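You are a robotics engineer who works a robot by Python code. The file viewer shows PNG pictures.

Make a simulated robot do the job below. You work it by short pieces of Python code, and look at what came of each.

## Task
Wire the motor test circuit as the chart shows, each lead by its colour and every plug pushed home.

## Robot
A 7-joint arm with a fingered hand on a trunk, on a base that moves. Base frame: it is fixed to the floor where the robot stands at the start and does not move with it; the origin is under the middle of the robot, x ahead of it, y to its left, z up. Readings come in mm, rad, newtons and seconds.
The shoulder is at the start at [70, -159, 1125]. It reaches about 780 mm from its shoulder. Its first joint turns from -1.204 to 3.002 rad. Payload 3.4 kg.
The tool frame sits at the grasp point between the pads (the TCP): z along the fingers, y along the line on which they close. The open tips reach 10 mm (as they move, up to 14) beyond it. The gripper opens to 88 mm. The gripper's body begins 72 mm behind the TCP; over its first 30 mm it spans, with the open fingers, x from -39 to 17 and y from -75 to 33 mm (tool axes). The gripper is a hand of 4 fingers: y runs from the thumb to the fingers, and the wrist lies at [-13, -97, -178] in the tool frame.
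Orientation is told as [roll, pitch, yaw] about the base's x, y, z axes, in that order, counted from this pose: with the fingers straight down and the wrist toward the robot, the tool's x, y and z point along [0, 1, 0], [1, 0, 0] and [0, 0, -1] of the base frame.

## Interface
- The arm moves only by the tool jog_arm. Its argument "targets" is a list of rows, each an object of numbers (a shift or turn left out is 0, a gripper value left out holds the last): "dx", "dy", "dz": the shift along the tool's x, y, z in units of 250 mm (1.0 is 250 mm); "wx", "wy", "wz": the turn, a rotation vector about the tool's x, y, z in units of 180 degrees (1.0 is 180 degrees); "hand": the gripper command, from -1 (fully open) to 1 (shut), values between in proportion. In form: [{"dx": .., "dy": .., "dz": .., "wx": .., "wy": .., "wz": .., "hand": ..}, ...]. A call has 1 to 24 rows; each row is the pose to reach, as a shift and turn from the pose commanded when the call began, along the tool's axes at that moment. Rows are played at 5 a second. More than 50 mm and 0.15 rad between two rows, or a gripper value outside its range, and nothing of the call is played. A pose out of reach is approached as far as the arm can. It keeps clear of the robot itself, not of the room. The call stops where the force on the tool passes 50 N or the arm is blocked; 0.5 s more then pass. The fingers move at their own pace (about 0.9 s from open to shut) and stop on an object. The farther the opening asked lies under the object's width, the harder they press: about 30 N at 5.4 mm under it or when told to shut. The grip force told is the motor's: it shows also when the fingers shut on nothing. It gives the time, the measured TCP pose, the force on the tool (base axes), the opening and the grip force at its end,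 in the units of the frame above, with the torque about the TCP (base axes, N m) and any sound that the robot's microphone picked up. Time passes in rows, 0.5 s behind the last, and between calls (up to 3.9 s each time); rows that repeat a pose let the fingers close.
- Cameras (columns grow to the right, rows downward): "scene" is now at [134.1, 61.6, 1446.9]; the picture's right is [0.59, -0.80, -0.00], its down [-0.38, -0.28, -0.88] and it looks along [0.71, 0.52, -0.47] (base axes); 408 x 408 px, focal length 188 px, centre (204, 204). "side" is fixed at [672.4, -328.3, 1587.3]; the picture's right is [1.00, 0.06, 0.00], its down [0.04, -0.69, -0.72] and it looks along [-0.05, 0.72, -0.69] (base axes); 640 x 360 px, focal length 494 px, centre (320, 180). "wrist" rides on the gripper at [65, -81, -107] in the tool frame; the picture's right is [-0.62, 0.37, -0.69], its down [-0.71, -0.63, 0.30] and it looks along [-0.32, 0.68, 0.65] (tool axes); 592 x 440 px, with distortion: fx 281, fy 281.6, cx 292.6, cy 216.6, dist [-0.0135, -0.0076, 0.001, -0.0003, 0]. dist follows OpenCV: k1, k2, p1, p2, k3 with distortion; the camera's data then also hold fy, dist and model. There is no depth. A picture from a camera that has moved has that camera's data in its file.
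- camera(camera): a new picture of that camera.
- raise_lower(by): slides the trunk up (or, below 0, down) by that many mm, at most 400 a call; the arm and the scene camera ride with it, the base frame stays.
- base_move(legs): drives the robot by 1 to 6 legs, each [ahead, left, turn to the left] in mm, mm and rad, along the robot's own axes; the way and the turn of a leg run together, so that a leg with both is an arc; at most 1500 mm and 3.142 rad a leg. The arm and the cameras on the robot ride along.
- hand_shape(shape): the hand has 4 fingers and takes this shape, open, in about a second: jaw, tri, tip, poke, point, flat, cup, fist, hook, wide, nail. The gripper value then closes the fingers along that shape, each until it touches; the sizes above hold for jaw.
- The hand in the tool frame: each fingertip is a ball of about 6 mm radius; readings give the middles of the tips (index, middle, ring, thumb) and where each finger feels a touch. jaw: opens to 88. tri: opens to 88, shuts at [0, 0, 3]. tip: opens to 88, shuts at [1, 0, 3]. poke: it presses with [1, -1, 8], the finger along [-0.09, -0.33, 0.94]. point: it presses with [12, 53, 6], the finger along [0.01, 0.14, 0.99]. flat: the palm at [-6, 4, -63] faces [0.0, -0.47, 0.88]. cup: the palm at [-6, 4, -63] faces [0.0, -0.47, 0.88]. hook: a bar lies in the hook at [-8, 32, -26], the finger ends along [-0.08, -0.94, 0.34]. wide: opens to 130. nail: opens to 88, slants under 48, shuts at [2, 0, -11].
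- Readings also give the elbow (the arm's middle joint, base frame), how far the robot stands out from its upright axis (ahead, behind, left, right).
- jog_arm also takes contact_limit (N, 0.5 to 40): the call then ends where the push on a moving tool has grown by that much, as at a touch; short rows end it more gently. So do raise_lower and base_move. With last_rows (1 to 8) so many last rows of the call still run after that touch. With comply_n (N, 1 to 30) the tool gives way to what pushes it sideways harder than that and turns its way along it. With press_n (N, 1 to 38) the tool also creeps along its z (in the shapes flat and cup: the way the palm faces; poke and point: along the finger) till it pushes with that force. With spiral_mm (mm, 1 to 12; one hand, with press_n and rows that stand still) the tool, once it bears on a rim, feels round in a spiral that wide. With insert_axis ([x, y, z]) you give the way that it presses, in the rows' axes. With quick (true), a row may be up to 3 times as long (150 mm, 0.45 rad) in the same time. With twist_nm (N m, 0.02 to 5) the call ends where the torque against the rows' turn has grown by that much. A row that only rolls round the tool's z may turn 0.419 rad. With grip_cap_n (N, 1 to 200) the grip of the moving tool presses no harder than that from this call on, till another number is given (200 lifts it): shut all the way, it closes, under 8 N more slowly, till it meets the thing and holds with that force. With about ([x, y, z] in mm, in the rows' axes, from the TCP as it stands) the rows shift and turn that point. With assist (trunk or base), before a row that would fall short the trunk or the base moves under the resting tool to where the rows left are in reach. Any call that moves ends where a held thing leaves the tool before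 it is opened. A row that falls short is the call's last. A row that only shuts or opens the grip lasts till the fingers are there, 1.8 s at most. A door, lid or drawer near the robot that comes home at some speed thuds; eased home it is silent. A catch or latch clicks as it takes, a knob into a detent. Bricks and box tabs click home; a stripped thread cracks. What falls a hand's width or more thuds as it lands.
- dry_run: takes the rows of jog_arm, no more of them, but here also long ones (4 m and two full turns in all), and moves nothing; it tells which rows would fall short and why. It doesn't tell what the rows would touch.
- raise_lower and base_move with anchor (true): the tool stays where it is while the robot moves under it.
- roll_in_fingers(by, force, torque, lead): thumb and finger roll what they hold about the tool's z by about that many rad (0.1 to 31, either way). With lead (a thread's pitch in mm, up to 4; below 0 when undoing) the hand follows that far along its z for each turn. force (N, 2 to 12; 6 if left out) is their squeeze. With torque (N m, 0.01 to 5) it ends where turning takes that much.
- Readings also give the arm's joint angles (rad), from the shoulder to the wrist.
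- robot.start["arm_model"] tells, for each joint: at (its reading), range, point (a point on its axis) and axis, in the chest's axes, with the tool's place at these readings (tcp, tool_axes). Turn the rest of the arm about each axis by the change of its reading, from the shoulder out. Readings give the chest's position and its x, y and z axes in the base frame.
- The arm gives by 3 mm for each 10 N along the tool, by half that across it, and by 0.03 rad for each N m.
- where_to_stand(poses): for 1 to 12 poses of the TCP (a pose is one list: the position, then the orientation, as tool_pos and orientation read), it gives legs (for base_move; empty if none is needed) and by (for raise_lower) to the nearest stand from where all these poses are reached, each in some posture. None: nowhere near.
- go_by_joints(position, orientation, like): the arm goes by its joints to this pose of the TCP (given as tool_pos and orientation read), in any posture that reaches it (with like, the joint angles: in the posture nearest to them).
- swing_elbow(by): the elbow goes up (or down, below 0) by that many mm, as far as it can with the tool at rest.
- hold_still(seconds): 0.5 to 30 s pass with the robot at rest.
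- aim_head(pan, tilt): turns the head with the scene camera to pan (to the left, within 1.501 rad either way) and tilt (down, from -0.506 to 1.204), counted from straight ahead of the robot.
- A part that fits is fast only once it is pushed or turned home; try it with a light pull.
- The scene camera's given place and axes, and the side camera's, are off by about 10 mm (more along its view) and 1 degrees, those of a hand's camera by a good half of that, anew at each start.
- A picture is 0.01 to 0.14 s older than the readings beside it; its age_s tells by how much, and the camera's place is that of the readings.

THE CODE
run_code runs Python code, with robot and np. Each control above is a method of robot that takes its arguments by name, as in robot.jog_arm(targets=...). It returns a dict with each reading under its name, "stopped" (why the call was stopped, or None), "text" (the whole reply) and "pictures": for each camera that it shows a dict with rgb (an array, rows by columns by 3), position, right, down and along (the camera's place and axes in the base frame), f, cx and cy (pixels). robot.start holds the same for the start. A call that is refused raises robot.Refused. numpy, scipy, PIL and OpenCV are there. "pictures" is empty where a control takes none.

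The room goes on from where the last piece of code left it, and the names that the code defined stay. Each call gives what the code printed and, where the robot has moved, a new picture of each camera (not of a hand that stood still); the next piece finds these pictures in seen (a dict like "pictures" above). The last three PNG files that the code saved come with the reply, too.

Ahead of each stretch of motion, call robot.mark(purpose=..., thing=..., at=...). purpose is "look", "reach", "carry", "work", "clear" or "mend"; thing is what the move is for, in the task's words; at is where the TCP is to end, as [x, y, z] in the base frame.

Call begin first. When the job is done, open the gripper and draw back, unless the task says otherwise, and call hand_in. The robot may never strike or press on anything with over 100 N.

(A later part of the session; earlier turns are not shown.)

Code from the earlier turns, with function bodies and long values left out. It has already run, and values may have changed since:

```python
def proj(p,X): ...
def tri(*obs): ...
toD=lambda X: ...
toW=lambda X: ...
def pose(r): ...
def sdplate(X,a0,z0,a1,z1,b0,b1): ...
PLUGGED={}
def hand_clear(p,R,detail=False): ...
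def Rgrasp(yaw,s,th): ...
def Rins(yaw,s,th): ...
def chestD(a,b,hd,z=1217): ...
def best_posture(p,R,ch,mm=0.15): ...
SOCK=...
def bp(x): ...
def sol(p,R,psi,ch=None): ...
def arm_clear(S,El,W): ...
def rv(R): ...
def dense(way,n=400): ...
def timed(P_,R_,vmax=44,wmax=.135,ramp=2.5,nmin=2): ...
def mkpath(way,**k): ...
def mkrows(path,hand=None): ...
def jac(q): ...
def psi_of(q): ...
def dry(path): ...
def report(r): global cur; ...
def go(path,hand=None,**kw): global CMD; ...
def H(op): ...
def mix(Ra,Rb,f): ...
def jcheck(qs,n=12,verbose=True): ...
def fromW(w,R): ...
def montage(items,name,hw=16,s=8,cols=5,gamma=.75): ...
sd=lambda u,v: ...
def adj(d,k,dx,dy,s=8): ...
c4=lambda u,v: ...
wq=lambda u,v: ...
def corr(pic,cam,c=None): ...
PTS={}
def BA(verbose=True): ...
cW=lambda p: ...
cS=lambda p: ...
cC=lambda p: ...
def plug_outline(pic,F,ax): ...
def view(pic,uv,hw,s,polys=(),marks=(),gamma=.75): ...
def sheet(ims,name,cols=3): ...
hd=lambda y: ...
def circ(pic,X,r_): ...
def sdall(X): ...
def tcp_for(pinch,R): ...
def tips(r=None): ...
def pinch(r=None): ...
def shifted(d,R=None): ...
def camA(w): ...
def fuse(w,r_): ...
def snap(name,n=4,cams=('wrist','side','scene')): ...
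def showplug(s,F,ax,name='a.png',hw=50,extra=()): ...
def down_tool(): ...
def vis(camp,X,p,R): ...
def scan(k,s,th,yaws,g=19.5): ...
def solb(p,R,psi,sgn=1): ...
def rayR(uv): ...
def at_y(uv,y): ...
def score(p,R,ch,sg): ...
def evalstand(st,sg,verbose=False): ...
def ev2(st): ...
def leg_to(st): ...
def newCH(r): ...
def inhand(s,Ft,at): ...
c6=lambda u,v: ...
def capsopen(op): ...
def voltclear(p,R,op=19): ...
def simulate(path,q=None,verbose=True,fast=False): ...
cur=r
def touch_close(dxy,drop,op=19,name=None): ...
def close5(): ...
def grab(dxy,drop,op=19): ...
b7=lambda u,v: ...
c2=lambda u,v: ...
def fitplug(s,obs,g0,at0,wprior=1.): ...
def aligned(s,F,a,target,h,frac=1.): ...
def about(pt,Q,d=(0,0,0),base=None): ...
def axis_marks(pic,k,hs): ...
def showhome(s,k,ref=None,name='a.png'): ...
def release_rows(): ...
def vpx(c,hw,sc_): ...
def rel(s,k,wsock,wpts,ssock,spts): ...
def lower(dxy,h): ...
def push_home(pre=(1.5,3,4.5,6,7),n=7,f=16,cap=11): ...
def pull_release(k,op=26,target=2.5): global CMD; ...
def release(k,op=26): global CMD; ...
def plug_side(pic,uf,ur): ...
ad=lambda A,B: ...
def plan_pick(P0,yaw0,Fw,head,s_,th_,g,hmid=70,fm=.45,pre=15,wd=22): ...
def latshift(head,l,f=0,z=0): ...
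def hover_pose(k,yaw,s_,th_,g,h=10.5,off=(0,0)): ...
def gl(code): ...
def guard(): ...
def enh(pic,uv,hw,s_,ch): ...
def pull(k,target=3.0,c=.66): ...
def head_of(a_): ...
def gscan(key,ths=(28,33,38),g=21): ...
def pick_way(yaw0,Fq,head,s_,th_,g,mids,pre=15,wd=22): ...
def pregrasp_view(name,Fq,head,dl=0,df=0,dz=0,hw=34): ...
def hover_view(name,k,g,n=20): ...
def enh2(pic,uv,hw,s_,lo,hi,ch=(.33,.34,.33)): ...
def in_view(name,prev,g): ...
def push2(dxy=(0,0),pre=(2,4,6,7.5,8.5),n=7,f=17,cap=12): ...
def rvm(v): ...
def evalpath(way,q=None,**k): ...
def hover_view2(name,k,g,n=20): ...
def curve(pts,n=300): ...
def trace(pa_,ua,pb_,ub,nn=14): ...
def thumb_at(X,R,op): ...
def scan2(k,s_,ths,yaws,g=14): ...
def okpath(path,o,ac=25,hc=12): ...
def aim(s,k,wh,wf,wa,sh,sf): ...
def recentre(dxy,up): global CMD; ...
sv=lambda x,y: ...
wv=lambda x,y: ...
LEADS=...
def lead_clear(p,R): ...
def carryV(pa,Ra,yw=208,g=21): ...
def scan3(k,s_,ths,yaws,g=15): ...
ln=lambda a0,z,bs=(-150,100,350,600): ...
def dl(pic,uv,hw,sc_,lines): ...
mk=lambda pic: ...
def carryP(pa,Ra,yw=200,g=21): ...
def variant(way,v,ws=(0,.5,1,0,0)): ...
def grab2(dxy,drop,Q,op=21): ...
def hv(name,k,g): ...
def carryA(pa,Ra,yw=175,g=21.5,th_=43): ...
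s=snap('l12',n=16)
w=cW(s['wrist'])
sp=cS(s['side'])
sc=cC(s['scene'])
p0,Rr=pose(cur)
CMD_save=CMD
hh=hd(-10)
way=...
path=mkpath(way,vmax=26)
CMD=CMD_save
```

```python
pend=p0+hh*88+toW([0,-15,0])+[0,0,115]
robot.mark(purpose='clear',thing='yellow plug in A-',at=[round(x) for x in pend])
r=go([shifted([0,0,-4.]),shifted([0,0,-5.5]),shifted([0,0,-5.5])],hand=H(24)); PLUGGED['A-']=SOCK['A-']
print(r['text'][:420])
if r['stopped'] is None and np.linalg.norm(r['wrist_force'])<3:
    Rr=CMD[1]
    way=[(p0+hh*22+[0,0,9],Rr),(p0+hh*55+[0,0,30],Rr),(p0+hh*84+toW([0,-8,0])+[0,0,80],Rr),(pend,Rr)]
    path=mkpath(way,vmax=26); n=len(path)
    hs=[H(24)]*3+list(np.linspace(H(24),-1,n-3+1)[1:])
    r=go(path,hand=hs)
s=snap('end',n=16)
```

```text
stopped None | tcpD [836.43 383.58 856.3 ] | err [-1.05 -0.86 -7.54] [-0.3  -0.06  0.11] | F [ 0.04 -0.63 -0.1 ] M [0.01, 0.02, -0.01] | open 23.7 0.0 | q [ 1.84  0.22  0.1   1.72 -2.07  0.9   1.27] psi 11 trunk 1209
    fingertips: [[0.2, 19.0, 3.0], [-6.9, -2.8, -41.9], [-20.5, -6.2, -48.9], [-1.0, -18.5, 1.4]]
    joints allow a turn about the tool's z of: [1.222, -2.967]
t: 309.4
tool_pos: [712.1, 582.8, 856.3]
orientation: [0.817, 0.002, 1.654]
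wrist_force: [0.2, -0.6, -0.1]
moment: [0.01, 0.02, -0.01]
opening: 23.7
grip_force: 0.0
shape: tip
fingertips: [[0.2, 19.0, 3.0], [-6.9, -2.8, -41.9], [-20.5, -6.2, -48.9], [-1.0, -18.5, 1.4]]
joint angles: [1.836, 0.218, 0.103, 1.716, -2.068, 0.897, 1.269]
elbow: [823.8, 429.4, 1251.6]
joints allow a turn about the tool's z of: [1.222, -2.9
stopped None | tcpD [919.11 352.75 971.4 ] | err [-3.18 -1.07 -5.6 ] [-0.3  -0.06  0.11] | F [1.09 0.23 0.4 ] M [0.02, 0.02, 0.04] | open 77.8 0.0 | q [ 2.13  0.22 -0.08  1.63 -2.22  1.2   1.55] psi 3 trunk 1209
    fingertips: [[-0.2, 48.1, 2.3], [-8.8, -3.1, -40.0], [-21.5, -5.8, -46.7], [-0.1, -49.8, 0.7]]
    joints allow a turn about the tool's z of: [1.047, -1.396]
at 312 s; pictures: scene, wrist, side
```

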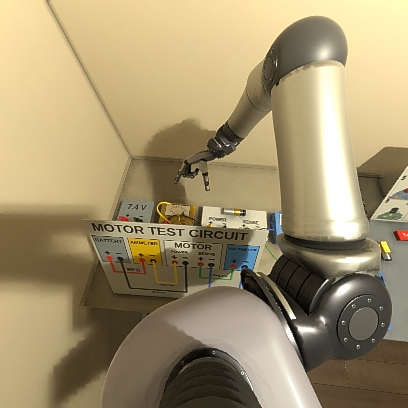

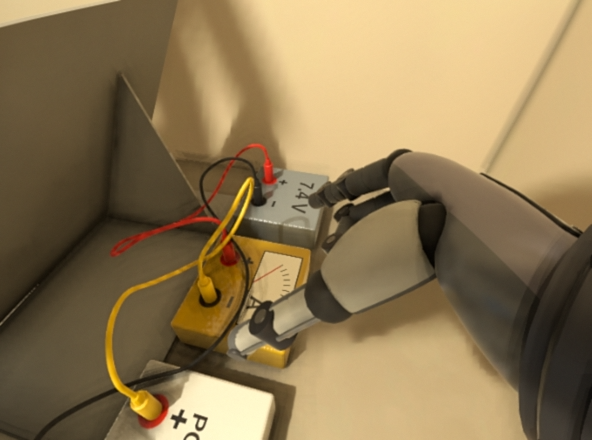

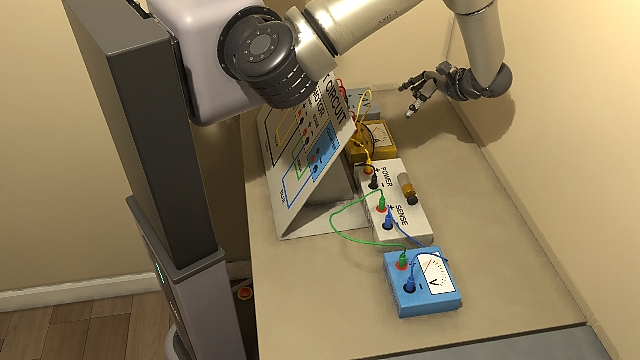

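```python
w=cW(s['wrist']); sp=cS(s['side']); sc=cC(s['scene'])
dn=np.array([0,0,-1.]); ims=[]
for k_ in ('B+','B-','A+','A-','P+'):
    c=proj(w,PTS[k_]+[0,0,14]); hw=21 if k_[0]!='P' else 30
    ims.append(view(w,c,hw,180/hw,gamma=.65,polys=plug_outline(w,PTS[k_],dn)[:2]))
for k_ in ('P-','S+','S-','V+','V-'):
    c=proj(sp,PTS[k_]+[0,0,14]); ims.append(view(sp,c,15,12,gamma=.7,polys=plug_outline(sp,PTS[k_],dn)[:2]))
sheet(ims,'a.png',5)
sheet([view(w,(210,290),150,3,gamma=.7),view(sp,(385,225),100,4.5,gamma=.8)],'b.png',2)
sheet([view(sc,(178,255),90,6,gamma=.8)],'c.png',1)
```

```text
at 312 s; pictures: a.png, b.png, c.png
```

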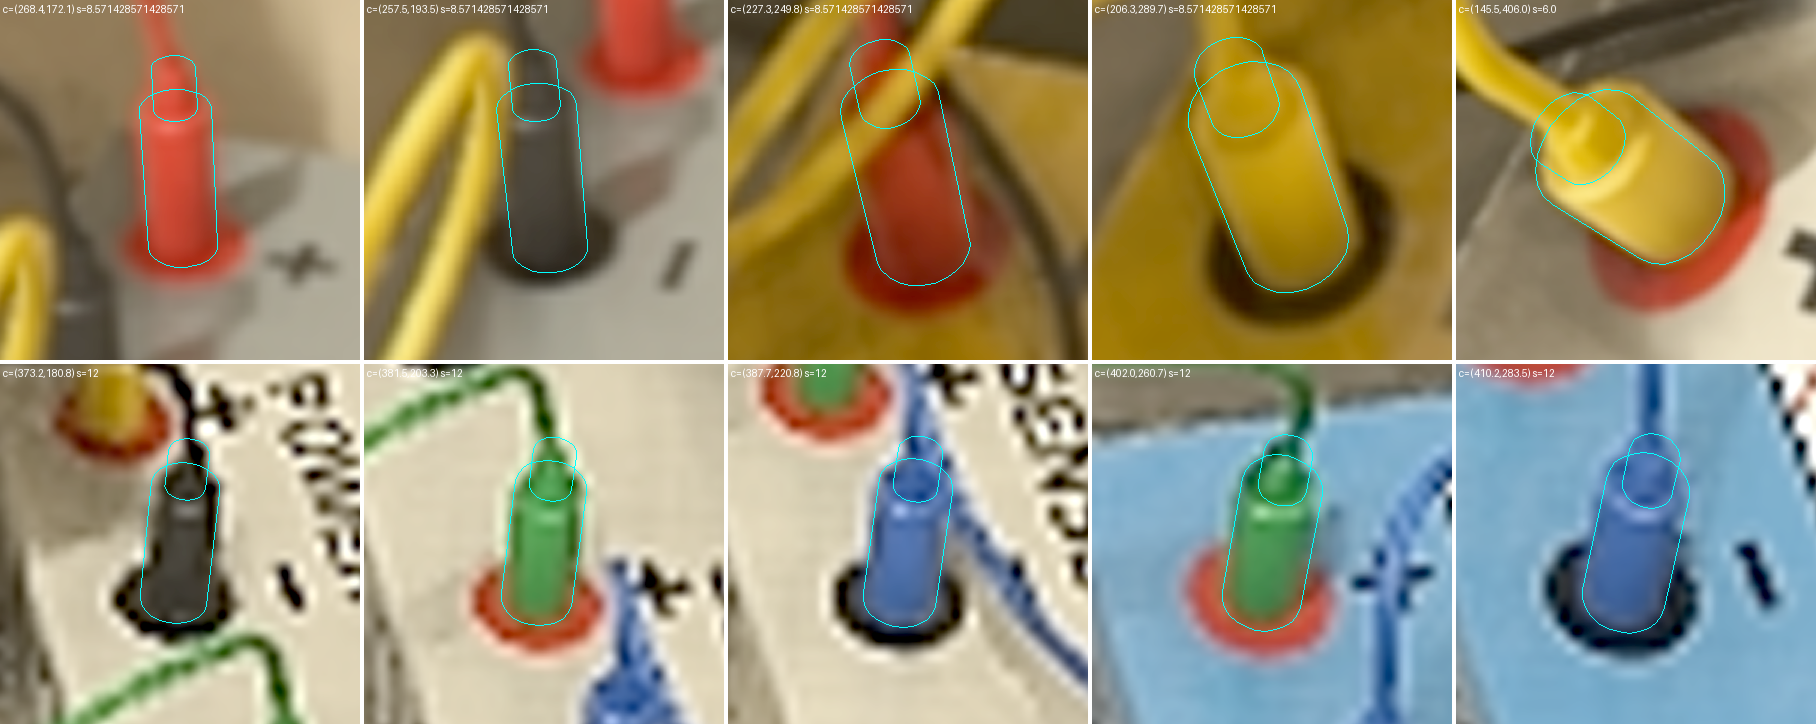

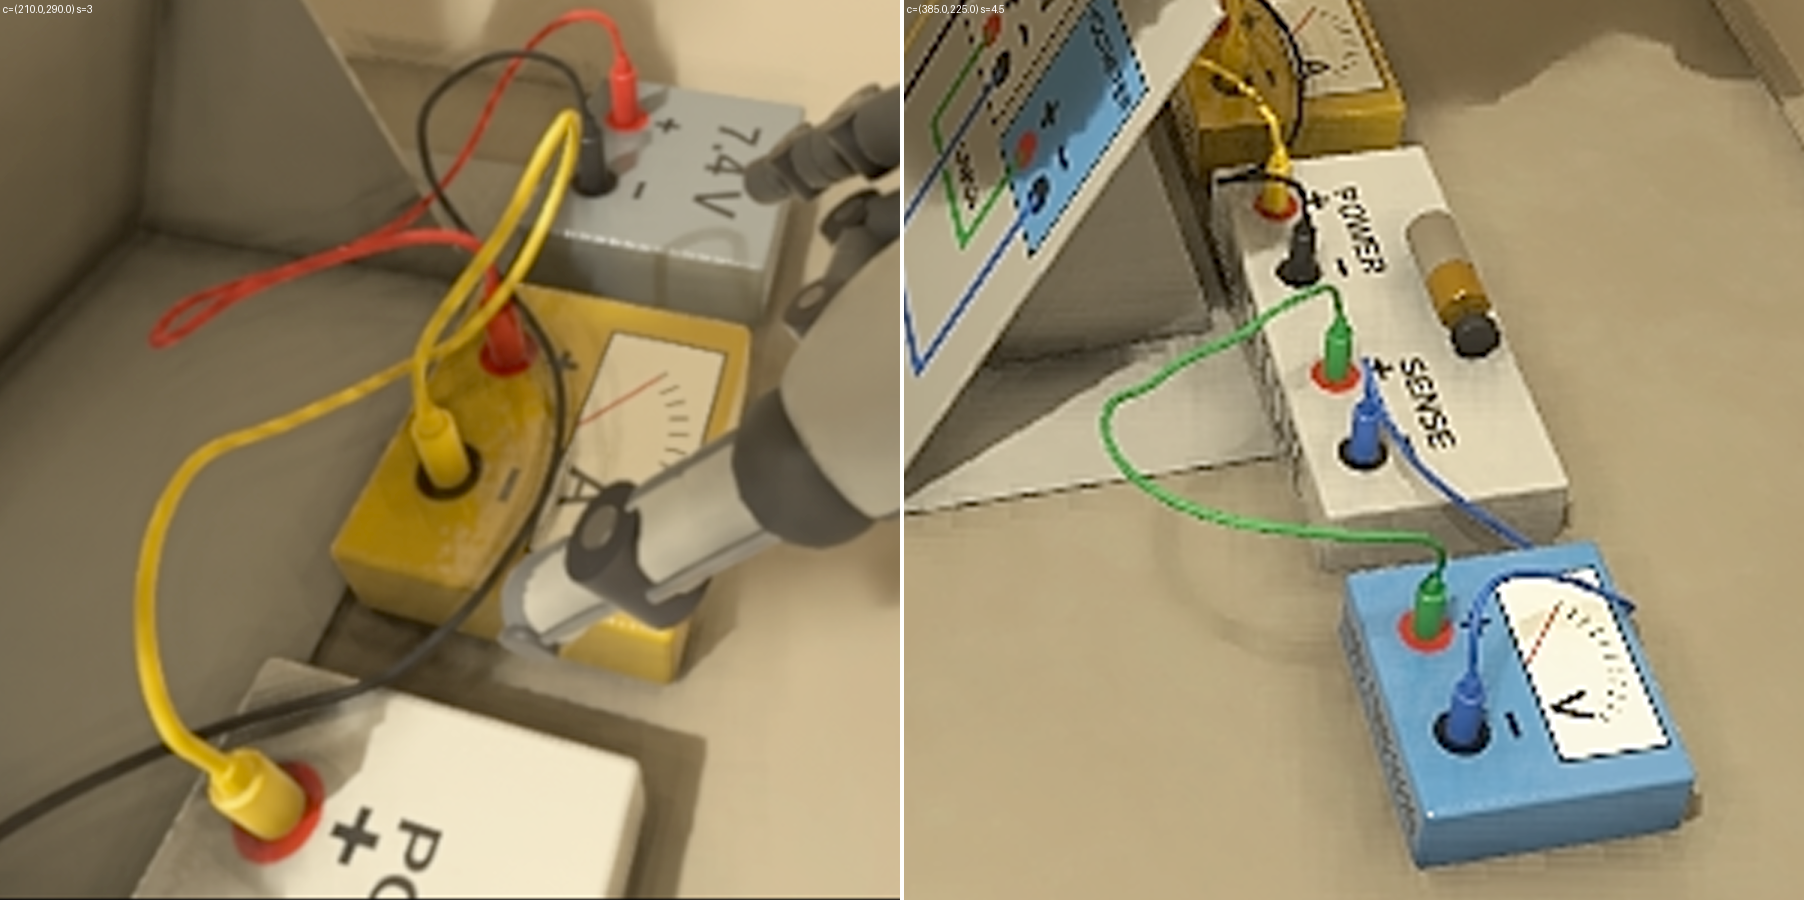

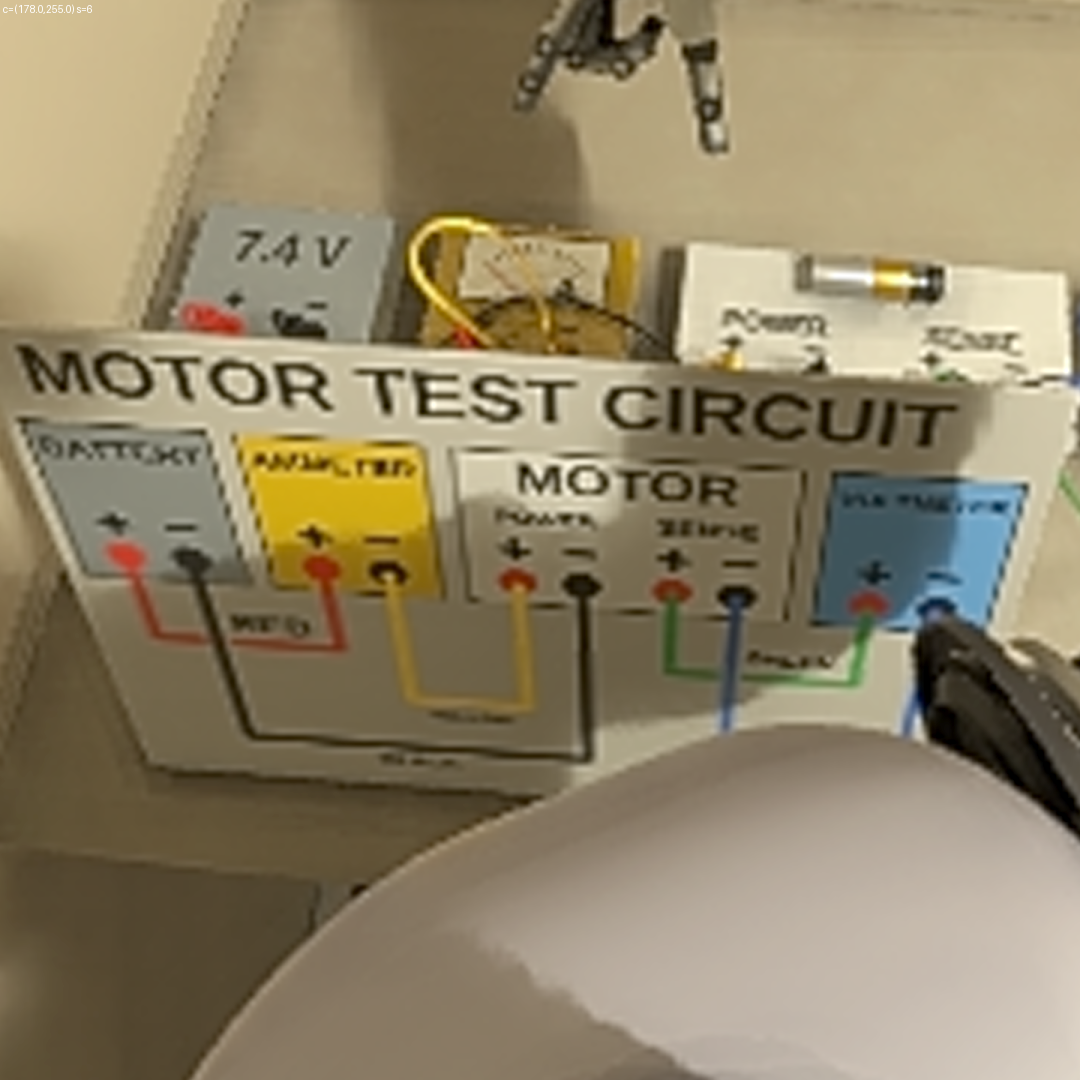

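Request:
hand_in()

```text
Handed in.
```

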